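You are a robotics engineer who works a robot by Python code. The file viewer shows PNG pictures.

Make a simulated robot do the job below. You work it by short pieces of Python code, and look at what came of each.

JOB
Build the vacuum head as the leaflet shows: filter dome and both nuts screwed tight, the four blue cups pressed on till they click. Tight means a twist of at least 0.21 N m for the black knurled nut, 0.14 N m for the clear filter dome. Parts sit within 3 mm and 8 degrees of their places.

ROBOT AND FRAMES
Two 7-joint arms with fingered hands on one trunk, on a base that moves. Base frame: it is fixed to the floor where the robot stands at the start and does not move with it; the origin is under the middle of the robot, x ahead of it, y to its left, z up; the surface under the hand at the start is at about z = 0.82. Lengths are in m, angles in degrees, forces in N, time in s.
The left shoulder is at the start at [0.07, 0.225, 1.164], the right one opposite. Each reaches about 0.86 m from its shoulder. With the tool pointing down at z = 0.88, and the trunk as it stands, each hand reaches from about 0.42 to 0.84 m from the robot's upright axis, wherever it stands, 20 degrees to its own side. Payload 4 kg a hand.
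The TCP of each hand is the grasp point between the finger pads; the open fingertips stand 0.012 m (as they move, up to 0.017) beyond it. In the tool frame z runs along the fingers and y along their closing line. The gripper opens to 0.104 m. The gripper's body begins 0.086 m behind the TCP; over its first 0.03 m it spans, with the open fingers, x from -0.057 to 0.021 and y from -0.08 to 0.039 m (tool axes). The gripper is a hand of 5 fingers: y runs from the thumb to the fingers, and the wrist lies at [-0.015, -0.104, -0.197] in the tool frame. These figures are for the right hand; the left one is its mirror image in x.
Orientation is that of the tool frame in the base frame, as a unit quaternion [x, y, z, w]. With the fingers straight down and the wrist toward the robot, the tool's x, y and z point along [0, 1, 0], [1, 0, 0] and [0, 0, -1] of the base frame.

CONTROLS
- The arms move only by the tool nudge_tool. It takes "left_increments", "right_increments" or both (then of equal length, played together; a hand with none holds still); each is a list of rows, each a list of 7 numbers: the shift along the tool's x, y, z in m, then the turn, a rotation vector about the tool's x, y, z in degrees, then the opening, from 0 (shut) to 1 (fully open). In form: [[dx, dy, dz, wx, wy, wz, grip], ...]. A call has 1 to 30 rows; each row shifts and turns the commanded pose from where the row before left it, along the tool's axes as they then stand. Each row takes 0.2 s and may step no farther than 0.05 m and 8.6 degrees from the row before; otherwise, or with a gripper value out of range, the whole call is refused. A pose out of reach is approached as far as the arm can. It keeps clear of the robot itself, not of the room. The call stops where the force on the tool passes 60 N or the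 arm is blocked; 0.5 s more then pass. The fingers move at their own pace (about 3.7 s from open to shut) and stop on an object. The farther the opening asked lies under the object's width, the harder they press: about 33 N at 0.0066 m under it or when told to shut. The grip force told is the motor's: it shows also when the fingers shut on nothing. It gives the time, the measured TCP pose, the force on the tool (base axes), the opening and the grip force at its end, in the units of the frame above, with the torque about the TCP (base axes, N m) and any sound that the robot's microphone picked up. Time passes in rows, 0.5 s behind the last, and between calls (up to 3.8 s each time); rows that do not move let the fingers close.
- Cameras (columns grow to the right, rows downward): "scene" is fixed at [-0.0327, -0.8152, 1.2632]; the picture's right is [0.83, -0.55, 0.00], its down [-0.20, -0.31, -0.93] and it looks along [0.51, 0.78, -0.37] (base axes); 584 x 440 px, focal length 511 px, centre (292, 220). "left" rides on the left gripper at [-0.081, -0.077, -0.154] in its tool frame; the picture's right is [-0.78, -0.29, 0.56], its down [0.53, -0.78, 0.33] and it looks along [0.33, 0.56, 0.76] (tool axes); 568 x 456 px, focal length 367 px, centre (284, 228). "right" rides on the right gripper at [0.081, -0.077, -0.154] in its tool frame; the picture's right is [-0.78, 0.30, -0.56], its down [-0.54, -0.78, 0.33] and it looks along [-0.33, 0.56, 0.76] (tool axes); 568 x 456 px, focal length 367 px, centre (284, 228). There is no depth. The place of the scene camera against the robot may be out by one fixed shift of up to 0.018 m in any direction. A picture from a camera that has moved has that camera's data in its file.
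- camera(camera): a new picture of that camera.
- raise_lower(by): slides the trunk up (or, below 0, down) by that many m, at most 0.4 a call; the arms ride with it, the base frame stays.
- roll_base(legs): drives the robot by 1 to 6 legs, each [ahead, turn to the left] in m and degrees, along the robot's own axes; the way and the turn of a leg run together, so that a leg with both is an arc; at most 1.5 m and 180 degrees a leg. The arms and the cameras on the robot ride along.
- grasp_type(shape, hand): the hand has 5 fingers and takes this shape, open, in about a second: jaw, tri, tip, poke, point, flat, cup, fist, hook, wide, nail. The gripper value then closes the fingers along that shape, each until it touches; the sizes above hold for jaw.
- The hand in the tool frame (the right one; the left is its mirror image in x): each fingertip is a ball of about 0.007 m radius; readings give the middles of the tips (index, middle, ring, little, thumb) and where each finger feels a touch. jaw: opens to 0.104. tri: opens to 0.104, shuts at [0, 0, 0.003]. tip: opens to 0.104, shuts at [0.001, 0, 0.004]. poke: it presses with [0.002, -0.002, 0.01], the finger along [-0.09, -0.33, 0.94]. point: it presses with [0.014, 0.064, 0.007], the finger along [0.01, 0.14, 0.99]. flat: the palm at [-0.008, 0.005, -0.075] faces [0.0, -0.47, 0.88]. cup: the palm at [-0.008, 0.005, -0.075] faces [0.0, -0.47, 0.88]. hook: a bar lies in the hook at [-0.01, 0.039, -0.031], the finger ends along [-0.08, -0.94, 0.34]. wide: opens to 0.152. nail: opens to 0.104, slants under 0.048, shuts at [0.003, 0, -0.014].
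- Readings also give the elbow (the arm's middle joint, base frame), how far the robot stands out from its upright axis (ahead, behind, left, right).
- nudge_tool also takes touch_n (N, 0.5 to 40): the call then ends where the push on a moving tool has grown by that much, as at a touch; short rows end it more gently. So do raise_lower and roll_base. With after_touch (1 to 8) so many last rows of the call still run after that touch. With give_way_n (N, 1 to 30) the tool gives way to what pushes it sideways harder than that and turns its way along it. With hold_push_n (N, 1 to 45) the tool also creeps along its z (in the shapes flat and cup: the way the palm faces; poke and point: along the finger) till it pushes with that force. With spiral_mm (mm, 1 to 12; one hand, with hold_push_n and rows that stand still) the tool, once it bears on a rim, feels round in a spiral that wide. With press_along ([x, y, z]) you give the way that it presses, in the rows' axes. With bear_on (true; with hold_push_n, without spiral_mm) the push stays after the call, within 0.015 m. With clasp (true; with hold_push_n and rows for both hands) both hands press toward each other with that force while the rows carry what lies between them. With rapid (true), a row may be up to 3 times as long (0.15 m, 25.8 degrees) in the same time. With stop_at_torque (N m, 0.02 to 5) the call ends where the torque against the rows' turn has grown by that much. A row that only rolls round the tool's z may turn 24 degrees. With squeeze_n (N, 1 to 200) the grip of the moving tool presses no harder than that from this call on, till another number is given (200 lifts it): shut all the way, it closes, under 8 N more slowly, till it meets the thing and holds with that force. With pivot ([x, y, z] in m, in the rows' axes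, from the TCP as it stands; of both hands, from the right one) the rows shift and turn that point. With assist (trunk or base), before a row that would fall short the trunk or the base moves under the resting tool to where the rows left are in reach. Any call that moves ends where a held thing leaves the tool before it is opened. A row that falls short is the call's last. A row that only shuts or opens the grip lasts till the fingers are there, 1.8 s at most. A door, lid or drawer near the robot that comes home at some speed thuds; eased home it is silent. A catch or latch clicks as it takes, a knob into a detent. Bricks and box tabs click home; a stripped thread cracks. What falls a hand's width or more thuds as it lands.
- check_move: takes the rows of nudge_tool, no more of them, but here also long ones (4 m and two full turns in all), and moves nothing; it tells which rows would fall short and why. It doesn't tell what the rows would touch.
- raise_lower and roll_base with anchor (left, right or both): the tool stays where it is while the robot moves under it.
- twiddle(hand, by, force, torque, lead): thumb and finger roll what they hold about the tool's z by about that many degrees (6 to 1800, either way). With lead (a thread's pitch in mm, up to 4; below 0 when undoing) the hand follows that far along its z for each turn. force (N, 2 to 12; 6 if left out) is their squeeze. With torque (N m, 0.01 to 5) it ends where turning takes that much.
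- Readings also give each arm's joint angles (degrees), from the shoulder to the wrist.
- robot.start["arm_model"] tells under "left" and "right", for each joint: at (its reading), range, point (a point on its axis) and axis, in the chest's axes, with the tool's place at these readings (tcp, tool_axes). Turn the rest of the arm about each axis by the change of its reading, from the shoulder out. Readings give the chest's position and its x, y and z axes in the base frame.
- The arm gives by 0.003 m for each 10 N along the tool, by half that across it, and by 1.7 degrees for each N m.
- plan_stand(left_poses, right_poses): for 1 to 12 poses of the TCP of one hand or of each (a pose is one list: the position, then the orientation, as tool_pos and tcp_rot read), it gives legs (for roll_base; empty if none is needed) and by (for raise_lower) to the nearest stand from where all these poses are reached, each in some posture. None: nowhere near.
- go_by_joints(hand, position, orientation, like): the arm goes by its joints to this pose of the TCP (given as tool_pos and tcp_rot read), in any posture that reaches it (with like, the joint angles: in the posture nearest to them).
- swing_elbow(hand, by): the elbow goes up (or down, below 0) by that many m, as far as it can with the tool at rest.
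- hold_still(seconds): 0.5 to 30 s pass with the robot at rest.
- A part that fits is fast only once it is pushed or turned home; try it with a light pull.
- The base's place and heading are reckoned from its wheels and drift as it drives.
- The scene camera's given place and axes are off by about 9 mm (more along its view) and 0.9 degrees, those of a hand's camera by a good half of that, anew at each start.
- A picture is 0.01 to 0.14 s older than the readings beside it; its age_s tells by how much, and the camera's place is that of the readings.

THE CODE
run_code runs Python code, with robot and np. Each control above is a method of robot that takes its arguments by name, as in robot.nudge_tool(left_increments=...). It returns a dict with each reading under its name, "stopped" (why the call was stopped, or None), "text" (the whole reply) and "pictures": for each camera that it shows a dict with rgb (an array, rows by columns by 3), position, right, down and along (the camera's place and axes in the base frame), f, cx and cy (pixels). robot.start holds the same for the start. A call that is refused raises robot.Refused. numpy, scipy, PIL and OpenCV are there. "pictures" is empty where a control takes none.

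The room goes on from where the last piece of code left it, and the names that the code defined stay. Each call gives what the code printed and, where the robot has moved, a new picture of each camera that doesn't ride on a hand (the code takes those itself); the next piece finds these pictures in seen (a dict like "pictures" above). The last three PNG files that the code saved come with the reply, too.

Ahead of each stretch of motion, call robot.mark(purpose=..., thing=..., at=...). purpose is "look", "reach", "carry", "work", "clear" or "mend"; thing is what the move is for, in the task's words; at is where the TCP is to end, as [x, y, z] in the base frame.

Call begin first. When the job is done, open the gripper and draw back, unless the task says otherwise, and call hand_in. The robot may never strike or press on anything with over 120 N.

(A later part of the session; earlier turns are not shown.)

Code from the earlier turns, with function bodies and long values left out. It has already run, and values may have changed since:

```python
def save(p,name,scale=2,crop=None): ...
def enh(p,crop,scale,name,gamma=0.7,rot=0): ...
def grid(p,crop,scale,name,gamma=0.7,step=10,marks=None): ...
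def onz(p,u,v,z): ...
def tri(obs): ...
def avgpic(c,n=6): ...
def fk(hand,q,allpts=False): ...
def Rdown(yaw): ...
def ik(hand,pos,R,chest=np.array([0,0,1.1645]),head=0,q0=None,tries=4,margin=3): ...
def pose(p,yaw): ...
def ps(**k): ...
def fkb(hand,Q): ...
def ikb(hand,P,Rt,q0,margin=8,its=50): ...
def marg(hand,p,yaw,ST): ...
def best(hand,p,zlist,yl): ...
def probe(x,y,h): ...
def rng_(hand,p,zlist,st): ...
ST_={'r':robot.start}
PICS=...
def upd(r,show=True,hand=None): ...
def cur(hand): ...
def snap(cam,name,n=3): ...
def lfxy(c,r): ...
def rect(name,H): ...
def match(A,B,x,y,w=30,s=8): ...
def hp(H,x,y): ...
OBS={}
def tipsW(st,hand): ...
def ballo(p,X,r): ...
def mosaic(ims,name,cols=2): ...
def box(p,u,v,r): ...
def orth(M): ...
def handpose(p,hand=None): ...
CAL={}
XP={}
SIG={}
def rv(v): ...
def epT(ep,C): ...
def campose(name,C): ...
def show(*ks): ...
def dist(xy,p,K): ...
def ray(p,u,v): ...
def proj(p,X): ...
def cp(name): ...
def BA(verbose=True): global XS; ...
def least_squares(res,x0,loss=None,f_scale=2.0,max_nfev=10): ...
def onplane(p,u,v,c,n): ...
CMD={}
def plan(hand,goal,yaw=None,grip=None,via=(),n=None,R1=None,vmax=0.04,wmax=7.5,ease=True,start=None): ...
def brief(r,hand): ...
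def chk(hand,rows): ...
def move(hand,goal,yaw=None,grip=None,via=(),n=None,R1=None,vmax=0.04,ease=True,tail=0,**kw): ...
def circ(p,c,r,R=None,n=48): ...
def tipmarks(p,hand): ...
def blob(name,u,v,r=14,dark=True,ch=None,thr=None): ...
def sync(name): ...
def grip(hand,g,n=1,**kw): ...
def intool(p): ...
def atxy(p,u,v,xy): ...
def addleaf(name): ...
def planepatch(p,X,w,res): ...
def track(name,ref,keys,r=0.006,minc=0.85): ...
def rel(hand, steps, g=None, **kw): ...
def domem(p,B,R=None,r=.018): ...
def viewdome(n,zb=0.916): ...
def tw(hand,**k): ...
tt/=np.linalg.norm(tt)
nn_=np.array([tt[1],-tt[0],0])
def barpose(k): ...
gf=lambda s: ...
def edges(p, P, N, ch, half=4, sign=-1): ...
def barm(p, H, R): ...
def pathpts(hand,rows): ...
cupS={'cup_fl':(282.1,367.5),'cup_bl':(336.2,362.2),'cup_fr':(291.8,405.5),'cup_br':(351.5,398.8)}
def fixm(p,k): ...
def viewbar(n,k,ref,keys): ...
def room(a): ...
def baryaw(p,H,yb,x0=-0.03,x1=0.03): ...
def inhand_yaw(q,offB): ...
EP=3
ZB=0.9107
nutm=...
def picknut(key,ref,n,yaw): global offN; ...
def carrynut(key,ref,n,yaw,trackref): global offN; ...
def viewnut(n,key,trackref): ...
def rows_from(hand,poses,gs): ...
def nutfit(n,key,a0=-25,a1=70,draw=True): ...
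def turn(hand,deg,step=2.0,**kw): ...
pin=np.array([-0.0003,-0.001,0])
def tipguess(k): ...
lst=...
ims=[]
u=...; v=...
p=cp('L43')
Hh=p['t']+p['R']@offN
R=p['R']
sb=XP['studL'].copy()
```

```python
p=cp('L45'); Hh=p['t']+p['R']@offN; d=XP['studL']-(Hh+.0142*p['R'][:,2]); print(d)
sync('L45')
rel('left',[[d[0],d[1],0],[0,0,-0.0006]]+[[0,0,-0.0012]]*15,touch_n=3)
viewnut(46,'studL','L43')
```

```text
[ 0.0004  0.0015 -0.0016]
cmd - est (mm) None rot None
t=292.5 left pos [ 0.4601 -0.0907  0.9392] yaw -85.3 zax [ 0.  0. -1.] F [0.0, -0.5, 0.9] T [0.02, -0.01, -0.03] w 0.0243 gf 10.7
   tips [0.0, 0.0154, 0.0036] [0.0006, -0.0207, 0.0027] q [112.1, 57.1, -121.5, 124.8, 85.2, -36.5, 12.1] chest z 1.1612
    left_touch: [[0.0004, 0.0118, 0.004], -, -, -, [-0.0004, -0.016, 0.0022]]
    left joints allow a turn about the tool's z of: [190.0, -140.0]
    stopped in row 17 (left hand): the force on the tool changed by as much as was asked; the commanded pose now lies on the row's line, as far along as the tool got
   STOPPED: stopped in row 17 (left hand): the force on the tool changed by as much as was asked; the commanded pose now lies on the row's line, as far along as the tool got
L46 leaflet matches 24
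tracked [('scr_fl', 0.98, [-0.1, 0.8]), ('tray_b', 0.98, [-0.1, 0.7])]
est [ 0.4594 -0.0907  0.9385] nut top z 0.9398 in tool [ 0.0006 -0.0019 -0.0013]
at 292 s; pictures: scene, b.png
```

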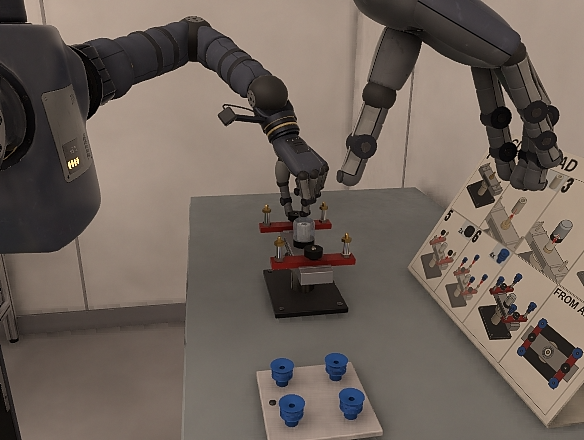

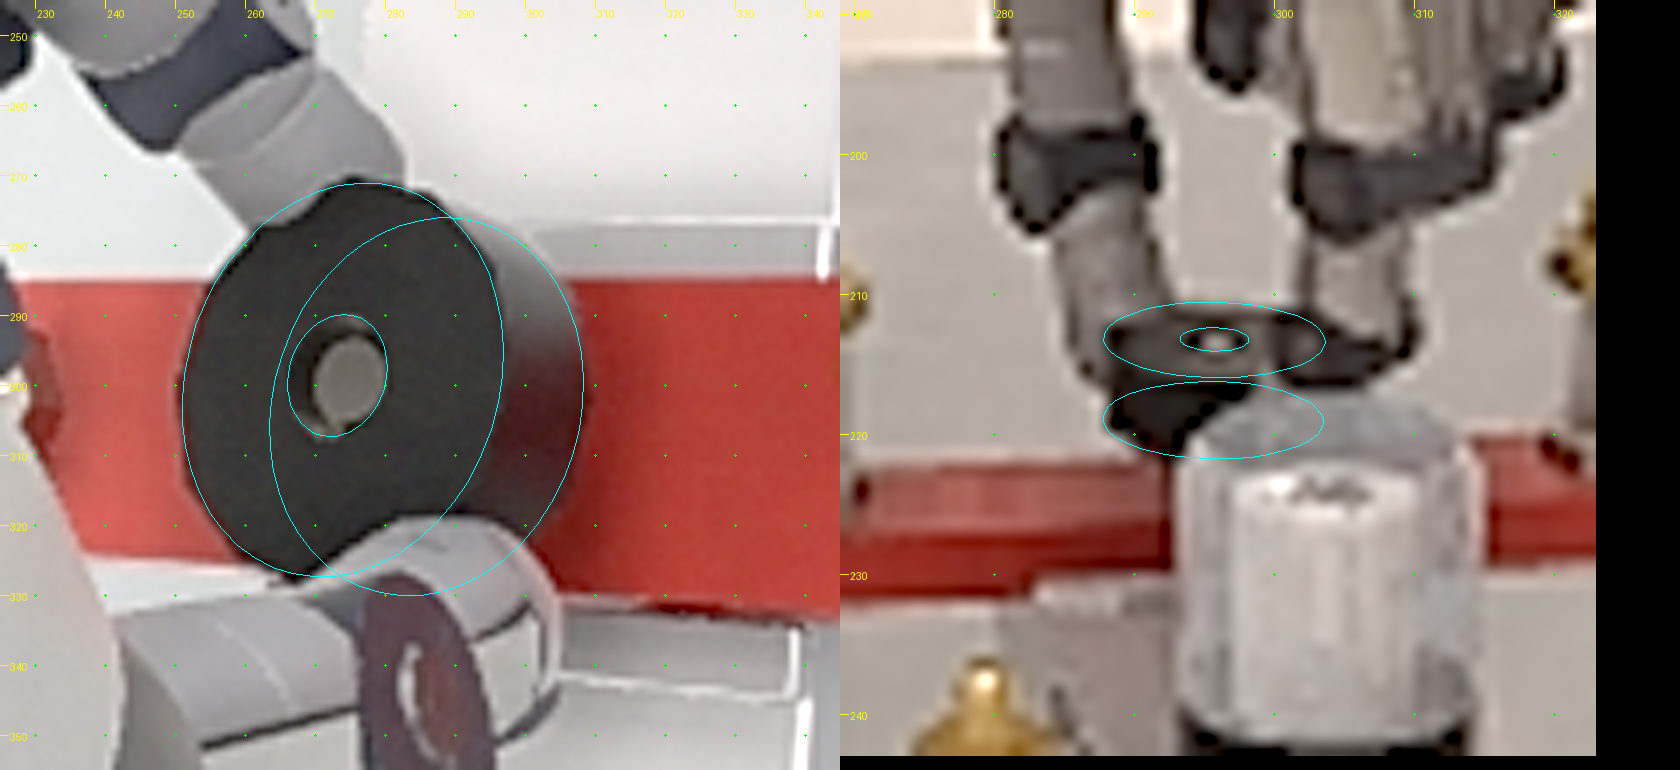

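```python
robot.mark(purpose='work',thing='black knurled nut on the left stud',at=[0.4595,-0.0905,0.932])
tw('left',by=730,force=8,torque=0.1,lead=3.0)
viewnut(47,'studL','L43'); nutfit('L47','studL')
```

```text
t=334.3 left pos [ 0.4614 -0.0912  0.9319] yaw -85.2 zax [-0.     0.002 -1.   ] F [-0.1, 0.4, 0.5] T [0.01, -0.03, 0.03] w 0.0344 gf 0.1
   tips [-0.0019, 0.0212, 0.0039] [0.0021, -0.0252, 0.0021] q [111.3, 57.0, -121.8, 124.6, 84.0, -35.9, 12.5] chest z 1.1612
    fingers rolled: 730.0
    strokes: 21
L47 leaflet matches 22
tracked [('scr_fl', 0.99, [1.0, 0.9]), ('tray_b', 0.98, [1.1, 1.5])]
est [ 0.4603 -0.0907  0.9319] nut top z 0.9364 in tool [-0.0003 -0.002  -0.0045]
L47 facet phase 14.0 cost 0.518 vs worst 1.057 [ 1.25 -0.72 14.54] 116
at 334 s; pictures: scene, b.png
```

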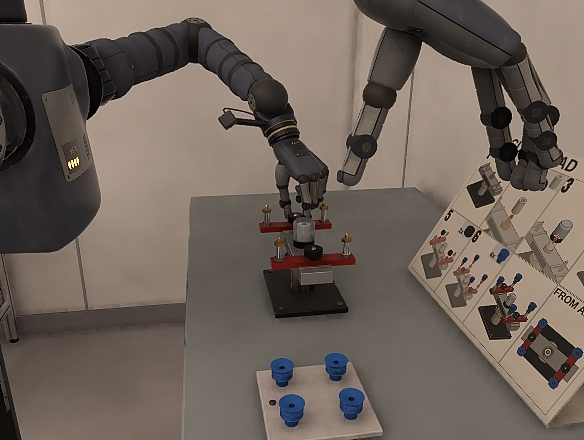

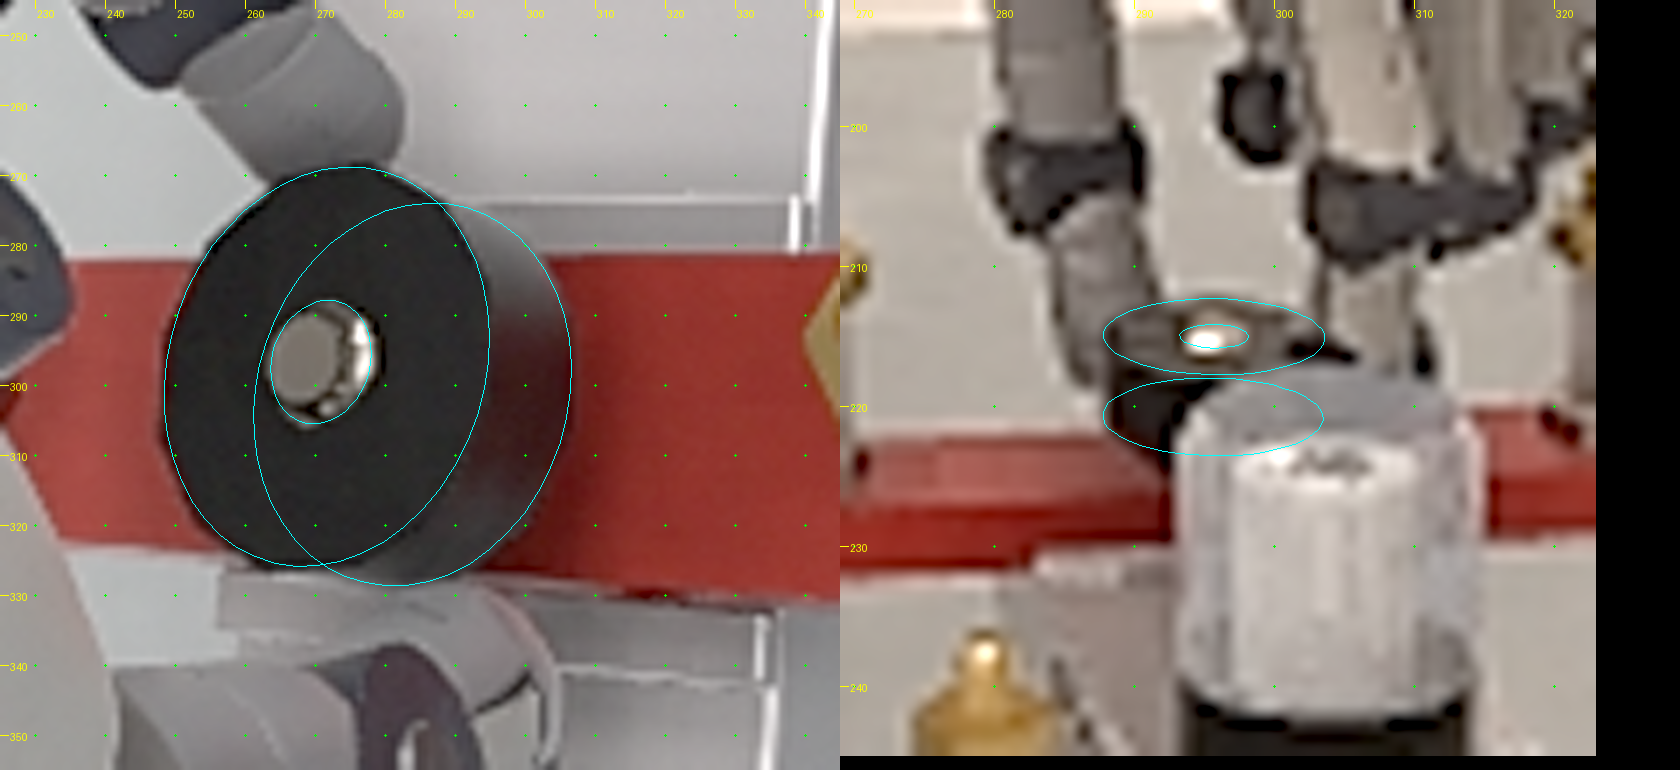

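```python
r=grip('left',0,1,squeeze_n=25); T0=r['left_wrist_torque'][2]
t=chk('left',[[0,0,0,0,0,5,0]]*12); print(t.split('\n')[0])
if t.startswith('every'):
    turn('left',60,step=2.5,stop_at_torque=round(float(np.clip(0.29-T0,0.15,0.36)),2))
    viewnut(48,'studL','L43'); nutfit('L48','studL')
```

```text
t=335.6 left pos [ 0.4612 -0.0908  0.9317] yaw -85.3 zax [-0.     0.002 -1.   ] F [-1.0, 1.5, 1.2] T [0.03, 0.0, -0.05] w 0.0237 gf 11.3
   tips [-0.0009, 0.017, 0.0041] [-0.0001, -0.0211, 0.0036] q [111.2, 57.1, -121.8, 124.6, 84.0, -35.9, 12.4] chest z 1.1612
    left_mean force: [0.09, 0.92, 0.13]
    left_touch: [[0.0016, 0.0132, 0.0041], -, -, -, [-0.0012, -0.0169, 0.0029]]
    right_mean force: [-0.58, 0.02, -0.2]
    left joints allow a turn about the tool's z of: [190.0, -140.0]
every row is in reach
t=340.9 left pos [ 0.4612 -0.0914  0.9313] yaw -145.4 zax [ 0.002 -0.005 -1.   ] F [-1.5, 2.6, 0.2] T [-0.01, -0.01, -0.03] w 0.0247 gf 15.0
   tips [-0.0011, 0.0181, 0.0039] [0.0002, -0.0198, 0.0031] q [96.5, 48.0, -104.9, 101.2, 128.9, -65.8, -75.7] chest z 1.1625
    left_touch: [[-0.0003, 0.0148, 0.0034], -, -, -, [-0.001, -0.015, 0.003]]
    left joints allow a turn about the tool's z of: [130.0, -200.0]
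L48 leaflet matches 0
tracked []
est [ 0.4603 -0.0901  0.9311] nut top z 0.9360 in tool [-0.0014 -0.0005 -0.0049]
L48 facet phase 16.0 cost 0.487 vs worst 1.184 [ 0.41 -1.23 14.53] 131
at 341 s; pictures: scene, b.png
```

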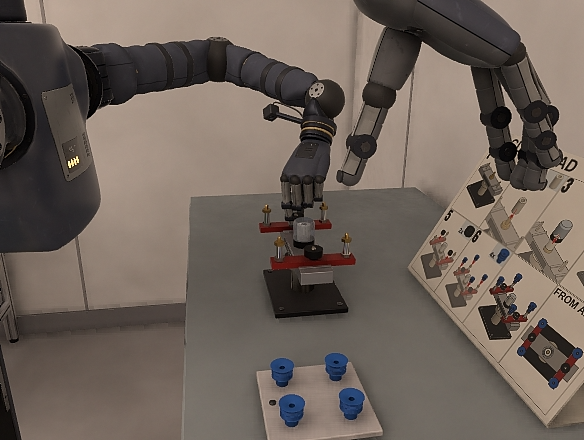

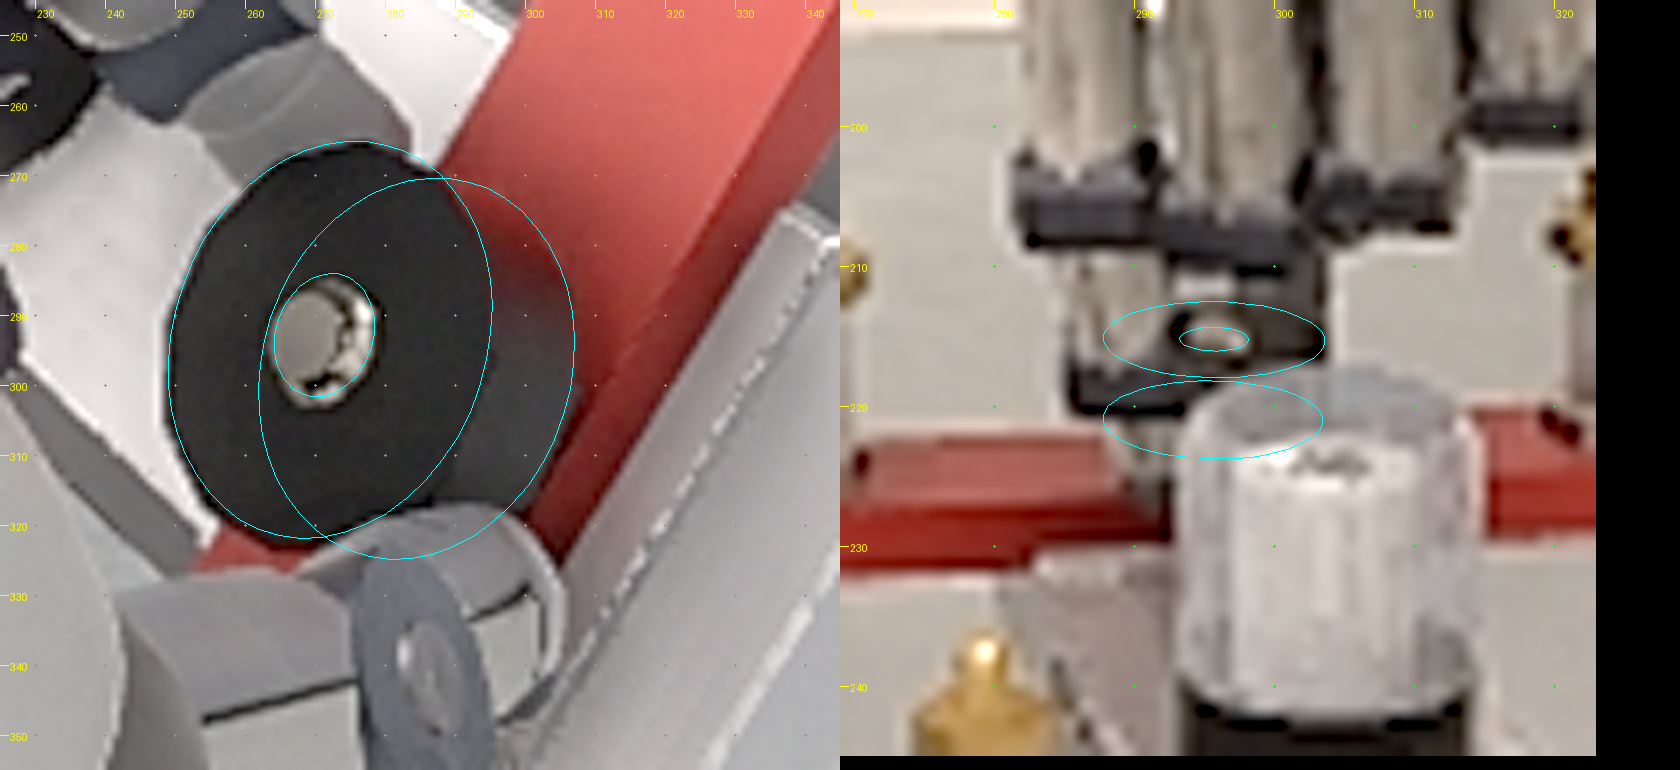

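```python
tw('left',by=480,force=9,torque=0.1,lead=0.1)
viewnut(49,'studL','L48'); nutfit('L49','studL')
ims=[]
for n,k in [('L46','studL'),('L47','studL'),('L48','studL'),('L49','studL'),('L33','studR'),('L34','studR'),('L37','studR'),('L39','studR')]:
    p=cp(n); u,v=proj(p,XP[k]); ims.append(grid(p,box(p,u+2,v,13),14,None,gamma=0.5,step=5))
mosaic(ims,'a.png',4)
```

```text
t=345.9 left pos [ 0.4616 -0.0919  0.9317] yaw -145.3 zax [ 0.002 -0.005 -1.   ] F [-0.4, -0.6, 0.1] T [0.0, 0.03, -0.01] w 0.0286 gf 0.1
   tips [-0.0106, 0.0197, 0.0037] [0.0091, -0.0205, 0.0026] q [96.6, 48.0, -104.9, 101.2, 128.8, -65.8, -75.6] chest z 1.1625
    fingers rolled: 72.0
    strokes: 2
    stopped: the twist at the wrist rose to the torque asked for
   STOPPED: the twist at the wrist rose to the torque asked for
L49 leaflet matches 0
tracked []
est [ 0.461  -0.0904  0.932 ] nut top z 0.9360 in tool [-0.002  -0.0001 -0.004 ]
L49 facet phase 11.0 cost 0.905 vs worst 1.213 [ 0.43 -1.24 14.59] 120
at 346 s; pictures: scene, b.png, a.png
```

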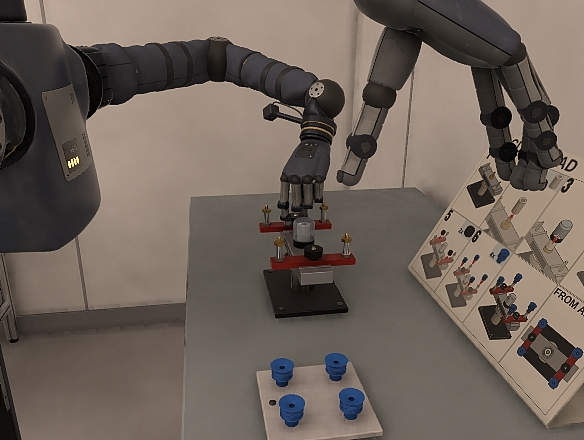

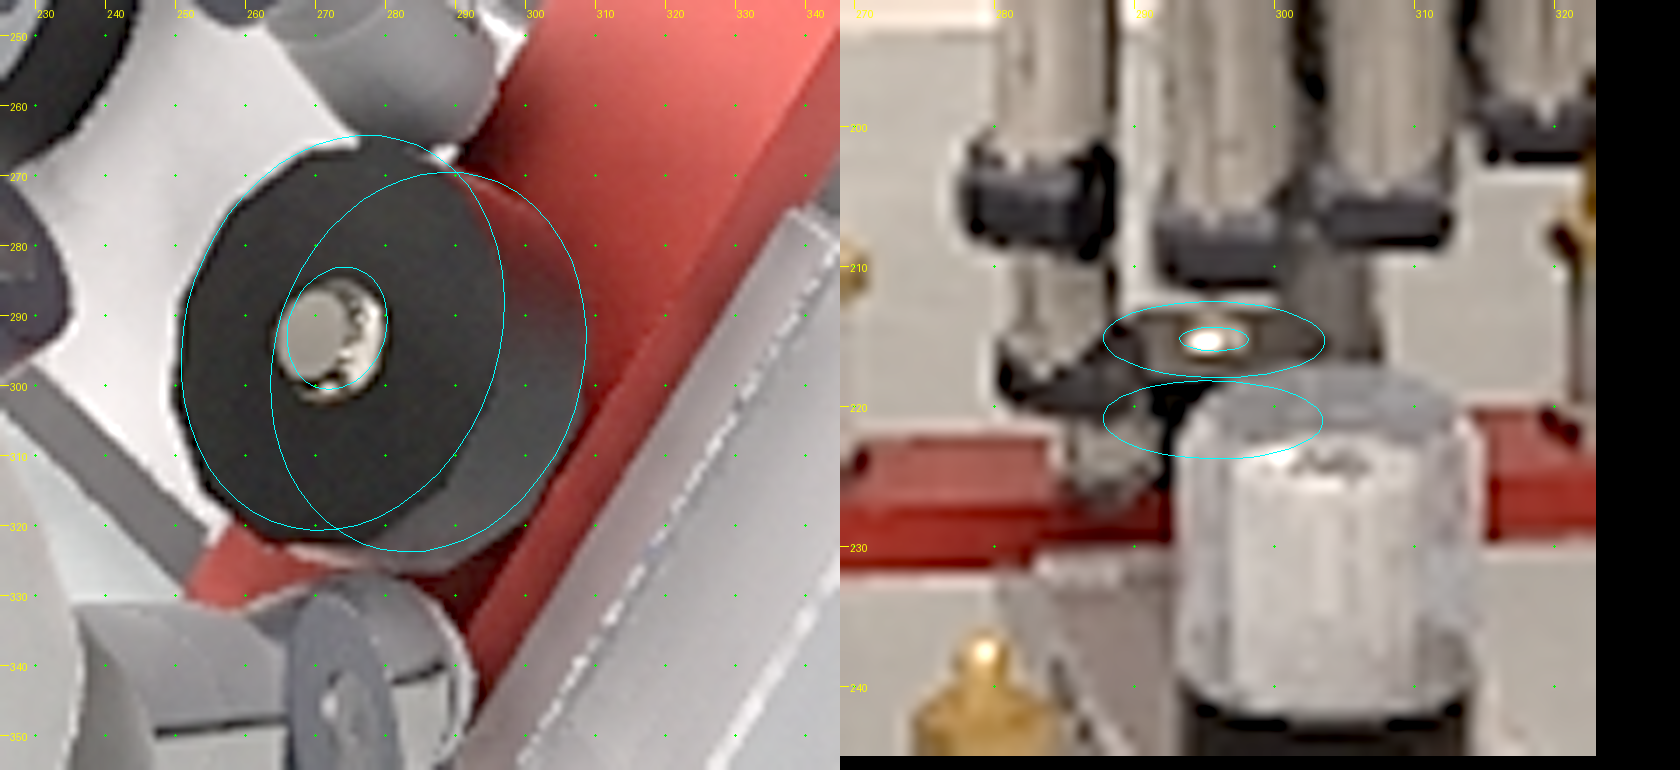

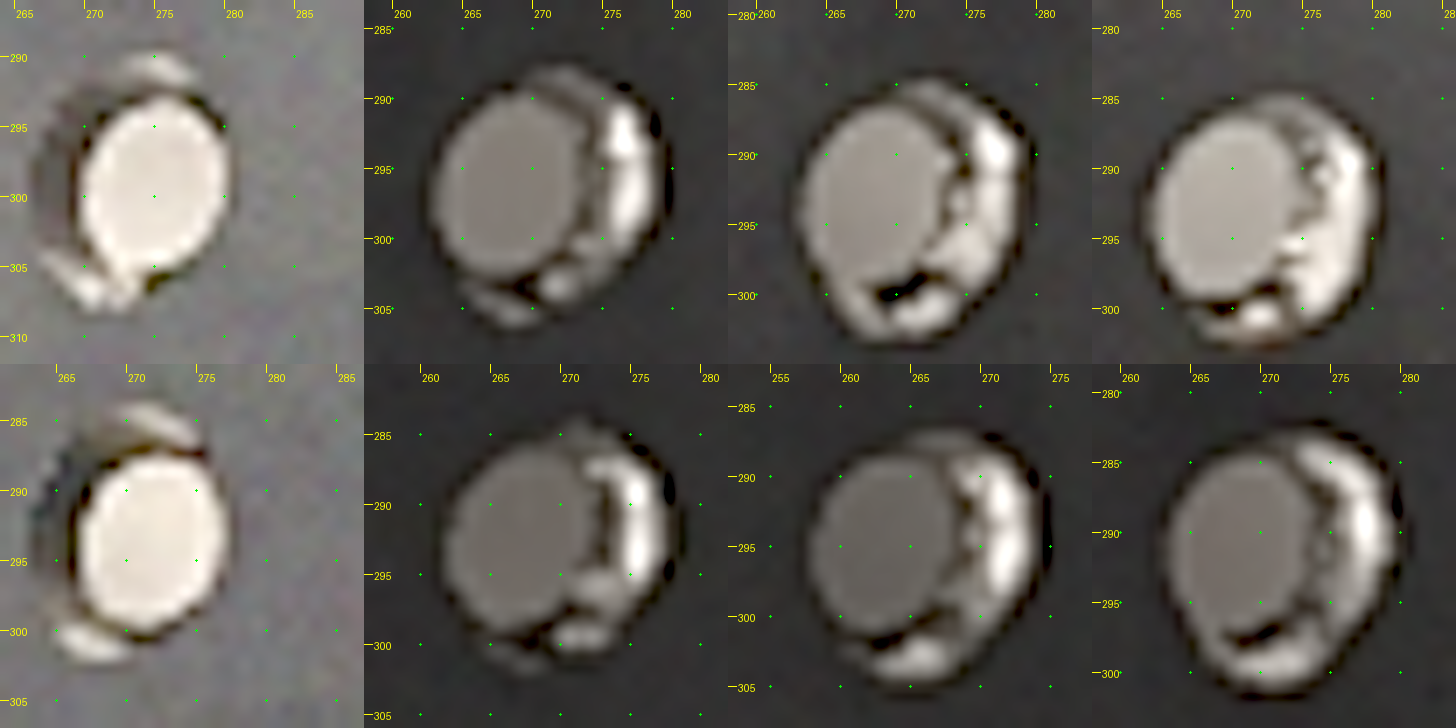

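```python
OBS['studL']['L47']=(268.2,296.1); OBS['studL']['L48']=(268.3,292.9); OBS['studL']['L49']=(269.4,292.7); OBS['studR']['L37']=(262.9,293.6); OBS['studR']['L39']=(268.5,290.9); BA(0)
sync('L49'); s=XP['studL']; g=s-Rdown(-95)@[0,-0.001,0]; g[2]=0.9325
move('left',g,-95,0.41)
snap('left','L50'); addleaf('L50'); track('L50','L47',['scr_fl','tray_b','studL']); BA(0); p=cp('L50'); o=p['R'].T@(XP['studL']-p['t']); print('stud in tool',o)
ft=ST_['r']['left_fingertips']
if abs(ft[0][0])<0.003 and abs(ft[4][0])<0.003 and abs(o[0])<0.002:
    grip('left',0,3,squeeze_n=25); viewnut(51,'studL','L50'); nutfit('L51','studL')
```

```text
cmd - est (mm) None rot None
t=348.1 left pos [ 0.46   -0.0909  0.9323] yaw -95.2 zax [-0.004  0.002 -1.   ] F [-0.3, 0.1, -0.1] T [0.0, 0.02, 0.0] w 0.0425 gf 0.1
   tips [0.0001, 0.0279, 0.0036] [0.0, -0.0296, 0.0033] q [111.0, 56.5, -121.7, 120.9, 99.3, -35.8, -9.6] chest z 1.1615
    left joints allow a turn about the tool's z of: [180.0, -150.0]
   off goal (mm) [ 0.  -1.1 -0.2]
L50 leaflet matches 18
tracked [('scr_fl', 0.98, [0.2, -0.1]), ('tray_b', 0.97, [0.3, -0.1]), ('studL', 0.88, [-0.0, 0.6])]
stud in tool [ 0.0003 -0.001  -0.006 ]
t=350.1 left pos [ 0.4604 -0.0909  0.9321] yaw -95.2 zax [-0.004  0.002 -1.   ] F [0.4, 0.2, 1.1] T [-0.05, 0.01, 0.07] w 0.0201 gf 24.5
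   tips [0.0001, 0.0172, 0.0036] [-0.0006, -0.0194, 0.0027] q [111.0, 56.6, -121.6, 120.9, 99.2, -35.7, -9.6] chest z 1.1615
    left_mean force: [0.34, 0.11, 0.06]
    left_touch: [[-0.0005, 0.0131, 0.0039], -, -, -, [0.0005, -0.0145, 0.003]]
    right_mean force: [0.01, 0.03, -0.2]
    left joints allow a turn about the tool's z of: [180.0, -150.0]
L51 leaflet matches 17
tracked [('scr_fl', 0.98, [-0.0, 0.1]), ('tray_b', 0.98, [-0.0, 0.4])]
est [ 0.4602 -0.0895  0.9317] nut top z 0.9356 in tool [-0.0002 -0.0008 -0.0039]
L51 facet phase 10.0 cost 0.610 vs worst 1.307 [ 0.43 -0.69 14.6 ] 114
at 350 s; pictures: scene, b.png
```

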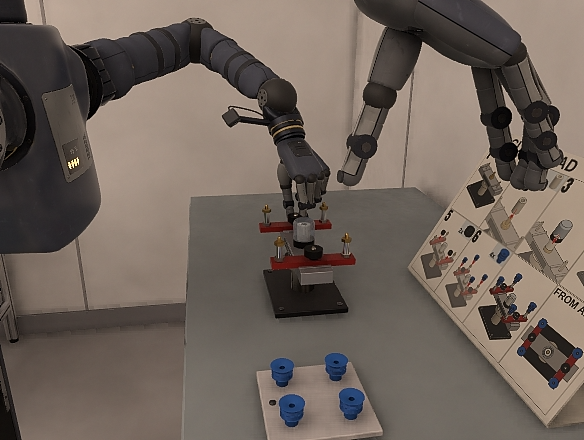

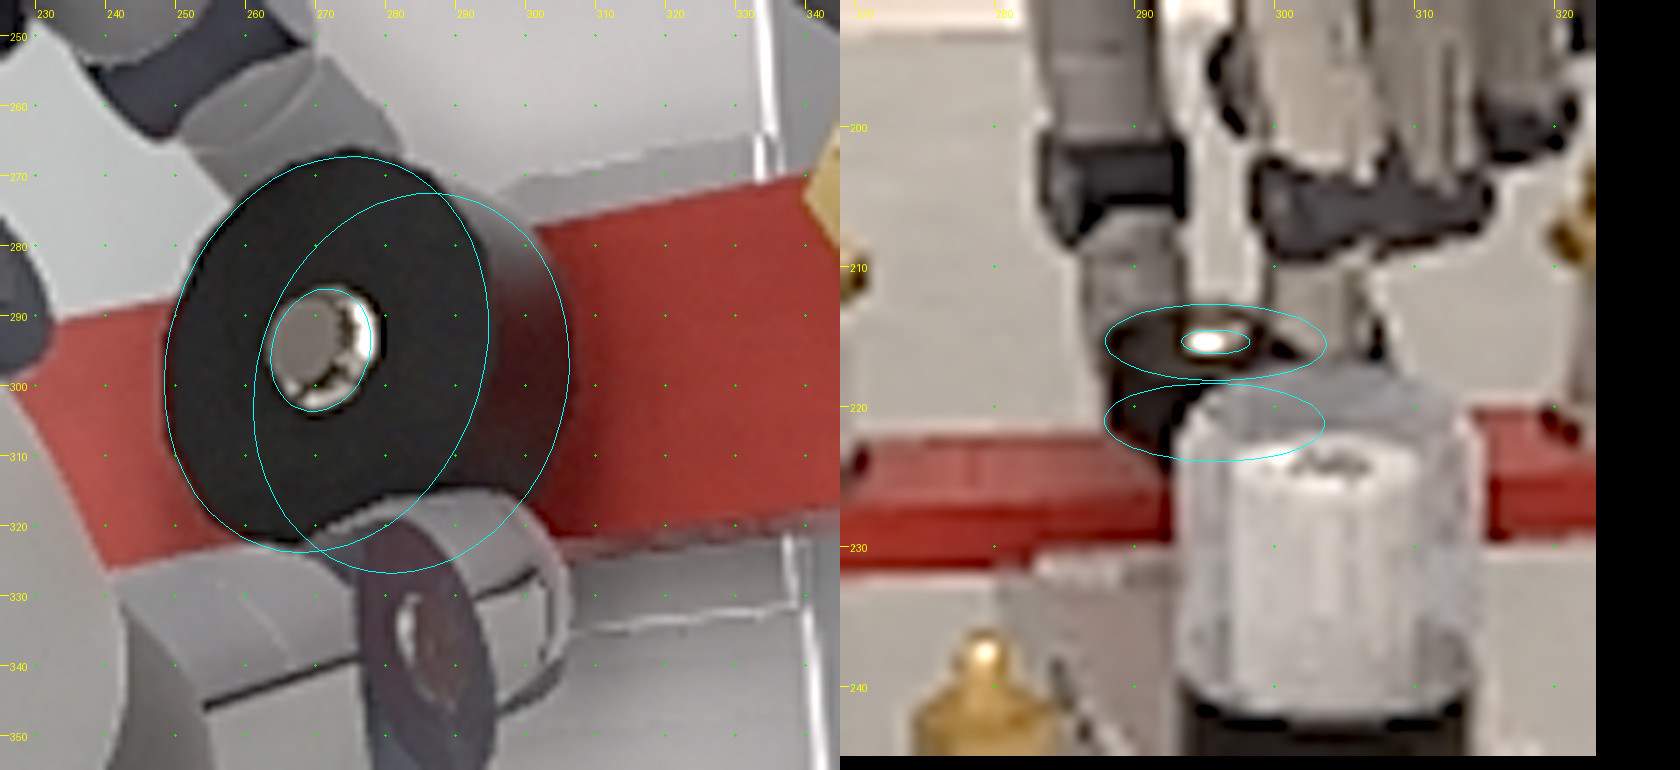

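```python
turn('left',50,step=2.0,stop_at_torque=0.25)
viewnut(52,'studL','L50'); nutfit('L52','studL')
```

```text
t=354.4 left pos [ 0.4602 -0.0912  0.9319] yaw -113.2 zax [-0.001  0.006 -1.   ] F [0.8, 0.5, 0.5] T [-0.03, -0.03, 0.28] w 0.0201 gf 24.7
   tips [0.0001, 0.0172, 0.0036] [-0.0006, -0.0194, 0.0027] q [103.9, 55.2, -113.3, 113.7, 116.1, -45.3, -39.8] chest z 1.1615
    left_touch: [[-0.0009, 0.0136, 0.0042], -, -, -, [0.0009, -0.0143, 0.0033]]
    left joints allow a turn about the tool's z of: [160.0, -170.0]
    stopped in row 10 (left hand): the torque grew by the amount asked; the commanded pose is now the measured one
   STOPPED: stopped in row 10 (left hand): the torque grew by the amount asked; the commanded pose is now the measured one
L52 leaflet matches 6
tracked [('scr_fl', 0.97, [0.1, -0.9])]
est [ 0.46   -0.0903  0.9321] nut top z 0.9366 in tool [-0.0006 -0.0014 -0.0045]
L52 facet phase 28.0 cost 0.795 vs worst 1.191 [ 0.53 -1.24 14.6 ] 121
at 354 s; pictures: scene, b.png
```

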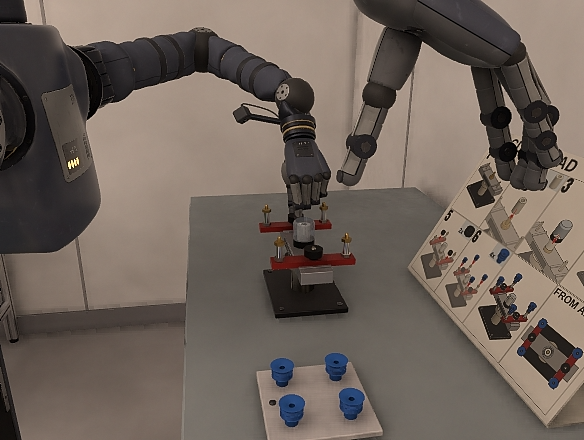

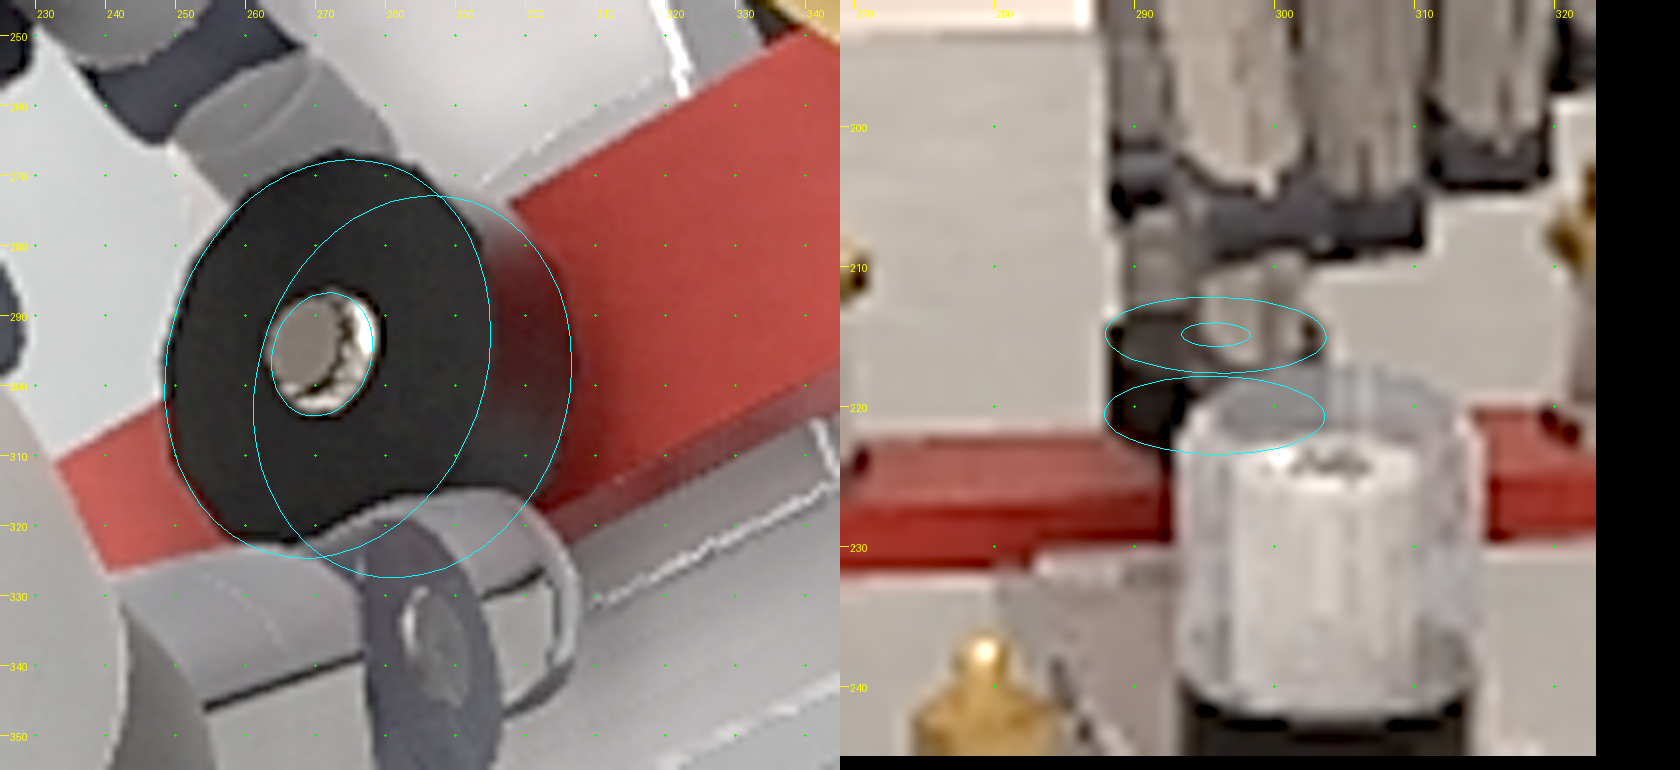

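```python
robot.mark(purpose='clear',thing='black knurled nut on the left stud',at=[0.46,-0.09,1.0])
grip('left',0.44)
PROF=[(0.0,.0078),(0.008,.0078),(0.013,.0135),(0.020,.0135),(0.0275,.0152)]
def cupm(p,B,R=None,sel=None):
    z=np.array([0,0,1.]) if R is None else -R[:,2]
    return [circ(p,B+z*h,r,R) for i,(h,r) in enumerate(PROF) if sel is None or i in sel]
ims=[]
for mk in (0,1):
  for n,k,rr in [('L32','cup_fl',27),('L26','cup_br',18),('S0','cup_fr',18),('L10','cup_bl',27)]:
    p=cp(n); B=XP[k].copy(); B[2]=0.8285; u,v=proj(p,B+[0,0,.016]); ims.append(grid(p,box(p,u,v,rr),8 if rr==27 else 12,None,gamma=0.6,marks=cupm(p,B) if mk else None))
mosaic(ims,'a.png',4)
grid(PICS['L1'],(432,160,472,200),14,'b.png',gamma=0.5)
show(*cupS,'tray_b','tray_c')
```

```text
t=355.9 left pos [ 0.46   -0.0913  0.9319] yaw -113.7 zax [-0.002  0.009 -1.   ] F [-0.4, -0.8, 0.0] T [0.02, 0.02, 0.0] w 0.046 gf 0.1
   tips [-0.0003, 0.0298, 0.0043] [0.0003, -0.0305, 0.0033] q [103.8, 55.1, -113.1, 113.5, 116.4, -45.5, -40.3] chest z 1.1615
    left_mean force: [0.57, 0.0, 0.32]
    right_mean force: [0.06, 0.0, -0.2]
    left joints allow a turn about the tool's z of: [160.0, -170.0]
cup_fl [ 0.2612 -0.3504  0.8522] [0.3 0.3 0.4]
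cup_bl [ 0.325  -0.3789  0.8521] [0.3 0.4 0.4]
cup_fr [ 0.2327 -0.4144  0.8522] [0.3 0.4 0.4]
cup_br [ 0.2965 -0.4428  0.8522] [0.3 0.4 0.4]
tray_b [ 0.3643 -0.3647  0.8281] [0.3 0.4 0.5]
tray_c [ 0.3112 -0.482   0.8291] [0.7 0.6 0.9]
at 356 s; pictures: scene, a.png, b.png
```

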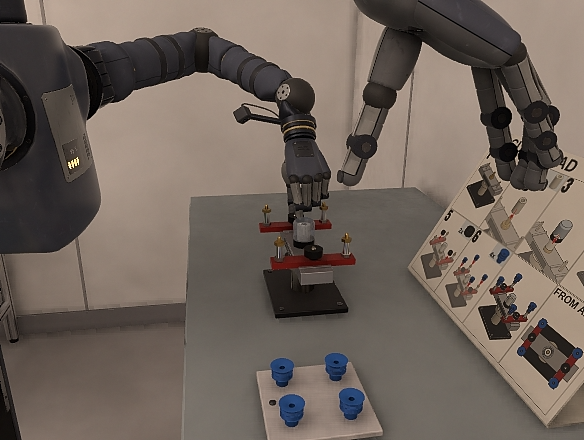

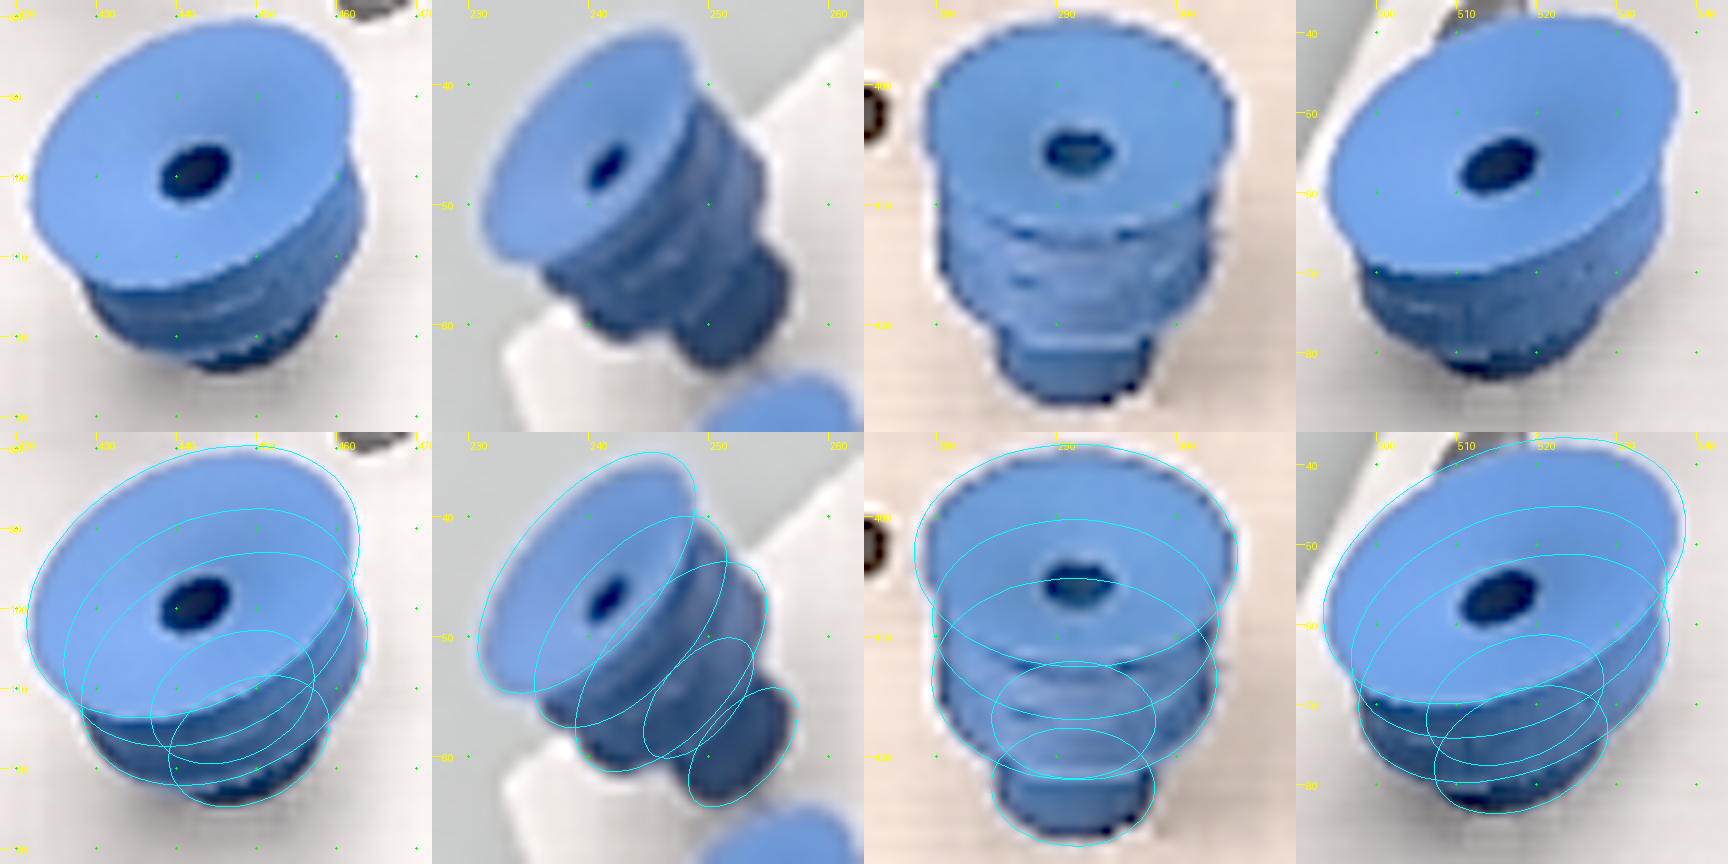

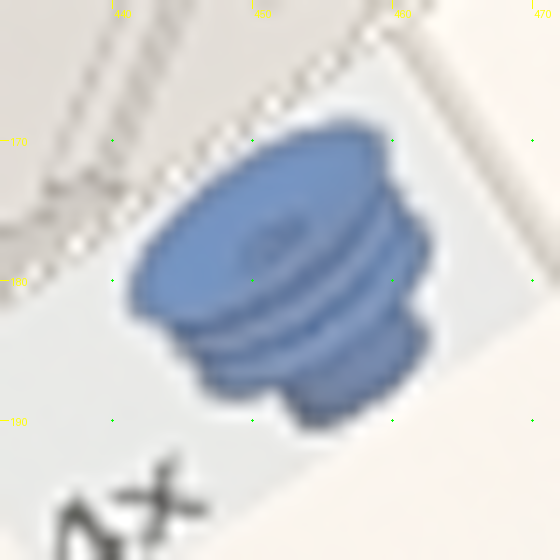

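```python
PROF=[(0.0,.0074),(0.008,.0074),(0.0128,.013),(0.0195,.013),(0.0268,.0146)]
ZC=0.8288; HH_=0.0234; YC=-72; NP=[60]
def estcur():
    p0,R0=cur('left'); te,Re=epT(EP,CAL); CMD['left']=(Re@p0+te,Re@R0); return CMD['left'][0]
LEFTC=list(cupS)
def look(refs=(),keys=None,r=0.006,minc=0.88):
    NP[0]+=1; n=f'L{NP[0]}'; snap('left',n); snap('scene',f'S{NP[0]}'); addleaf(n)
    for ref in refs: track(n,ref,[k for k in (keys or (['scr_fl','scr_bl','tray_b','studL','studR']+LEFTC)) if n not in OBS[k]],r=r,minc=minc)
    return n
def tocup(key,ztop=1.03):
    p0=estcur(); g=XP[key]-Rdown(YC)@pin; g[2]=0.876
    robot.mark(purpose='reach',thing='blue cup',at=[float(g[0]),float(g[1]),0.849])
    m=g+0.08*(p0-g); m[2]=1.0
    kw=dict(via=[[p0[0],p0[1],ztop],m])
    rows,_=plan('left',g,YC,0.44,**kw); t=chk('left',rows+[[0,0,0.03,0,0,0,0.44]]); print(len(rows),t.split('\n')[0]); PP=pathpts('left',rows)
    print(np.round(np.c_[(PP-XP['spigot'])@nn_,(PP-XP['spigot'])@tt,PP[:,2]][:11],3).tolist())
    if not t.startswith('every'): return
    move('left',g,YC,0.44,**kw); n=look(['L32']); p=cp(n)
    OBS[key][n]=blob(n,*proj(p,XP[key]),12,ch=[0,0,1]); BA(0); p=cp(n); print(n,p['t'],'hole in tool',p['R'].T@(XP[key]-p['t']))
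    B=XP[key]-[0,0,HH_]; save(p,'b.png',1.5); grid(p,(250,250,370,360),6,'a.png',marks=cupm(p,B,sel=(0,2,4)),gamma=0.6); return n
pin=np.array([-0.0003,-0.0015,0])
n=tocup('cup_fl',1.05)
```

```text
15 every row is in reach
[[0.0, 0.074, 0.944], [0.0, 0.074, 0.969], [-0.001, 0.068, 1.006], [-0.008, 0.04, 1.028], [-0.016, 0.004, 1.032], [-0.024, -0.033, 1.031], [-0.033, -0.069, 1.026], [-0.041, -0.105, 1.019], [-0.049, -0.14, 1.01], [-0.057, -0.174, 0.997], [-0.064, -0.206, 0.978]]
t=359.4 left pos [ 0.2593 -0.3542  0.8764] yaw -71.9 zax [-0.002 -0.    -1.   ] F [0.1, 0.6, -1.1] T [-0.04, 0.0, 0.0] w 0.046 gf 0.1
   tips [-0.0003, 0.0298, 0.0043] [0.0003, -0.0305, 0.0033] q [97.9, -5.4, -112.2, 103.6, 51.6, -55.1, 84.7] chest z 1.1617
    left joints allow a turn about the tool's z of: [30.0, -60.0]
   off goal (mm) [-2.6 -2.5  0.4]
L61 leaflet matches 2
tracked [('cup_fl', 0.98, [-1.6, -0.8]), ('cup_fr', 0.98, [-1.3, -0.5]), ('cup_br', 0.97, [-1.5, -0.5])]
blob L61 [300.66 306.98] axes [10.5  12.29] label 1
L61 [ 0.2614 -0.3527  0.8764] hole in tool [ 0.0003 -0.002   0.0244]
at 359 s; pictures: scene, b.png, a.png
```

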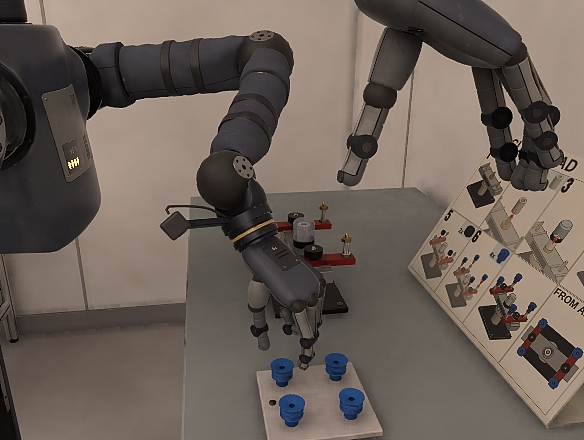

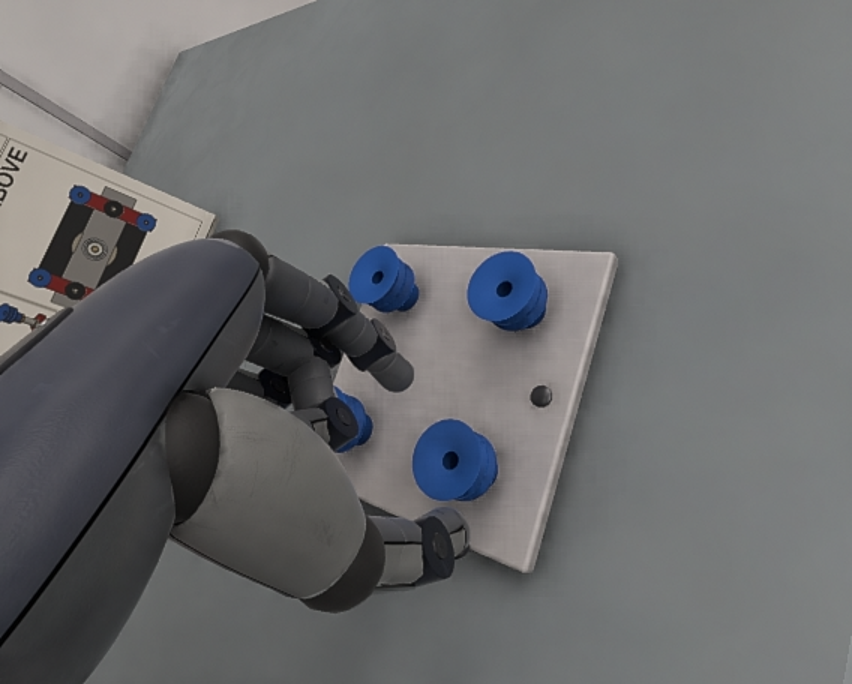

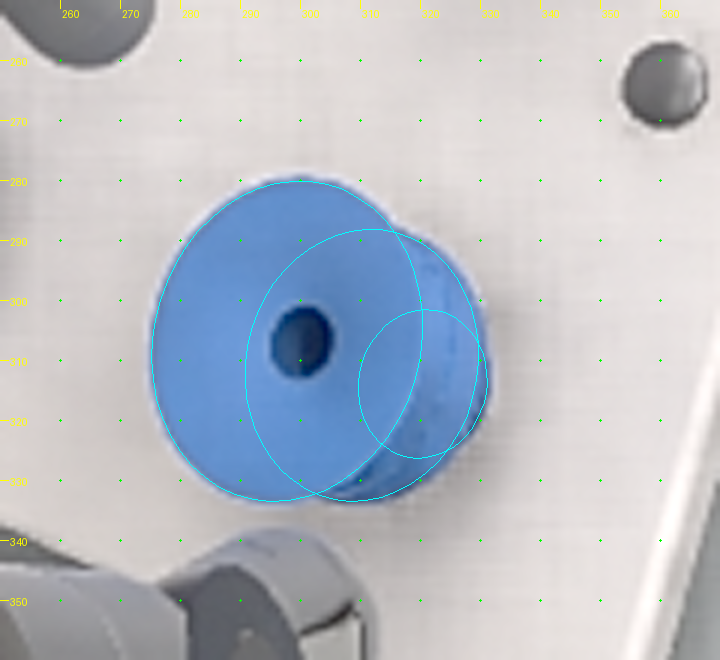

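```python
def pickcup(key,ref):
    global offC
    sync(ref); g=XP[key]-Rdown(YC)@pin; g[2]=XP[key][2]-0.0032
    move('left',g,YC,vmax=0.011)
    n=look([ref]); p=cp(n); OBS[key][n]=blob(n,*proj(p,XP[key]),13,ch=[0,0,1]); BA(0); p=cp(n); o=p['R'].T@(XP[key]-p['t']); print('hole in tool',o)
    if abs(o[0]-pin[0])<0.0018 and abs(o[1]-pin[1])<0.003 and abs(o[2]+0.0032)<0.0022:
        grip('left',0,3,squeeze_n=18); LEFTC.remove(key)
        n2=look([n]); BA(0); q=intool(cp(n2)); offC=onz(q,*blob(n2,*proj(q,o),13,ch=[0,0,1]),o[2]); print('offC',offC)
        a=grid(q,(220,240,340,350),7,None,marks=cupm(q,offC+[0,0,HH_],np.eye(3),sel=(0,2,4)),gamma=0.6)
        p=cp('S'+n2[1:]); u,v=proj(p,XP[key]); b=grid(p,box(p,u,v,32),12,None,marks=cupm(p,XP[key]-[0,0,HH_],sel=(0,4))); mosaic([a,b],'a.png'); return n2
    grid(p,(220,240,340,350),7,'a.png',gamma=0.6); return n
n=pickcup('cup_fl',n)
```

```text
cmd - est (mm) [ 0.6  0.9 -0.4] rot [ 0.03 -0.15 -0.38]
t=360.7 left pos [ 0.2627 -0.3515  0.8503] yaw -72.6 zax [-0.004 -0.001 -1.   ] F [-0.5, 0.0, 0.5] T [-0.01, -0.01, -0.03] w 0.046 gf 0.1
   tips [-0.0003, 0.0298, 0.0043] [0.0003, -0.0305, 0.0033] q [89.3, -3.3, -109.6, 102.4, 46.1, -58.6, 80.1] chest z 1.1606
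    left joints allow a turn about the tool's z of: [40.0, -60.0]
   off goal (mm) [1.  0.5 1.5]
L62 leaflet matches 2
tracked [('cup_fl', 0.99, [0.2, -0.4]), ('cup_fr', 0.99, [-0.1, -0.5]), ('cup_br', 0.99, [0.2, -0.8])]
blob L62 [276.67 293.9 ] axes [10.68 13.85] label 1
hole in tool [-0.0024 -0.0009 -0.0018]
at 361 s; pictures: scene, a.png
```

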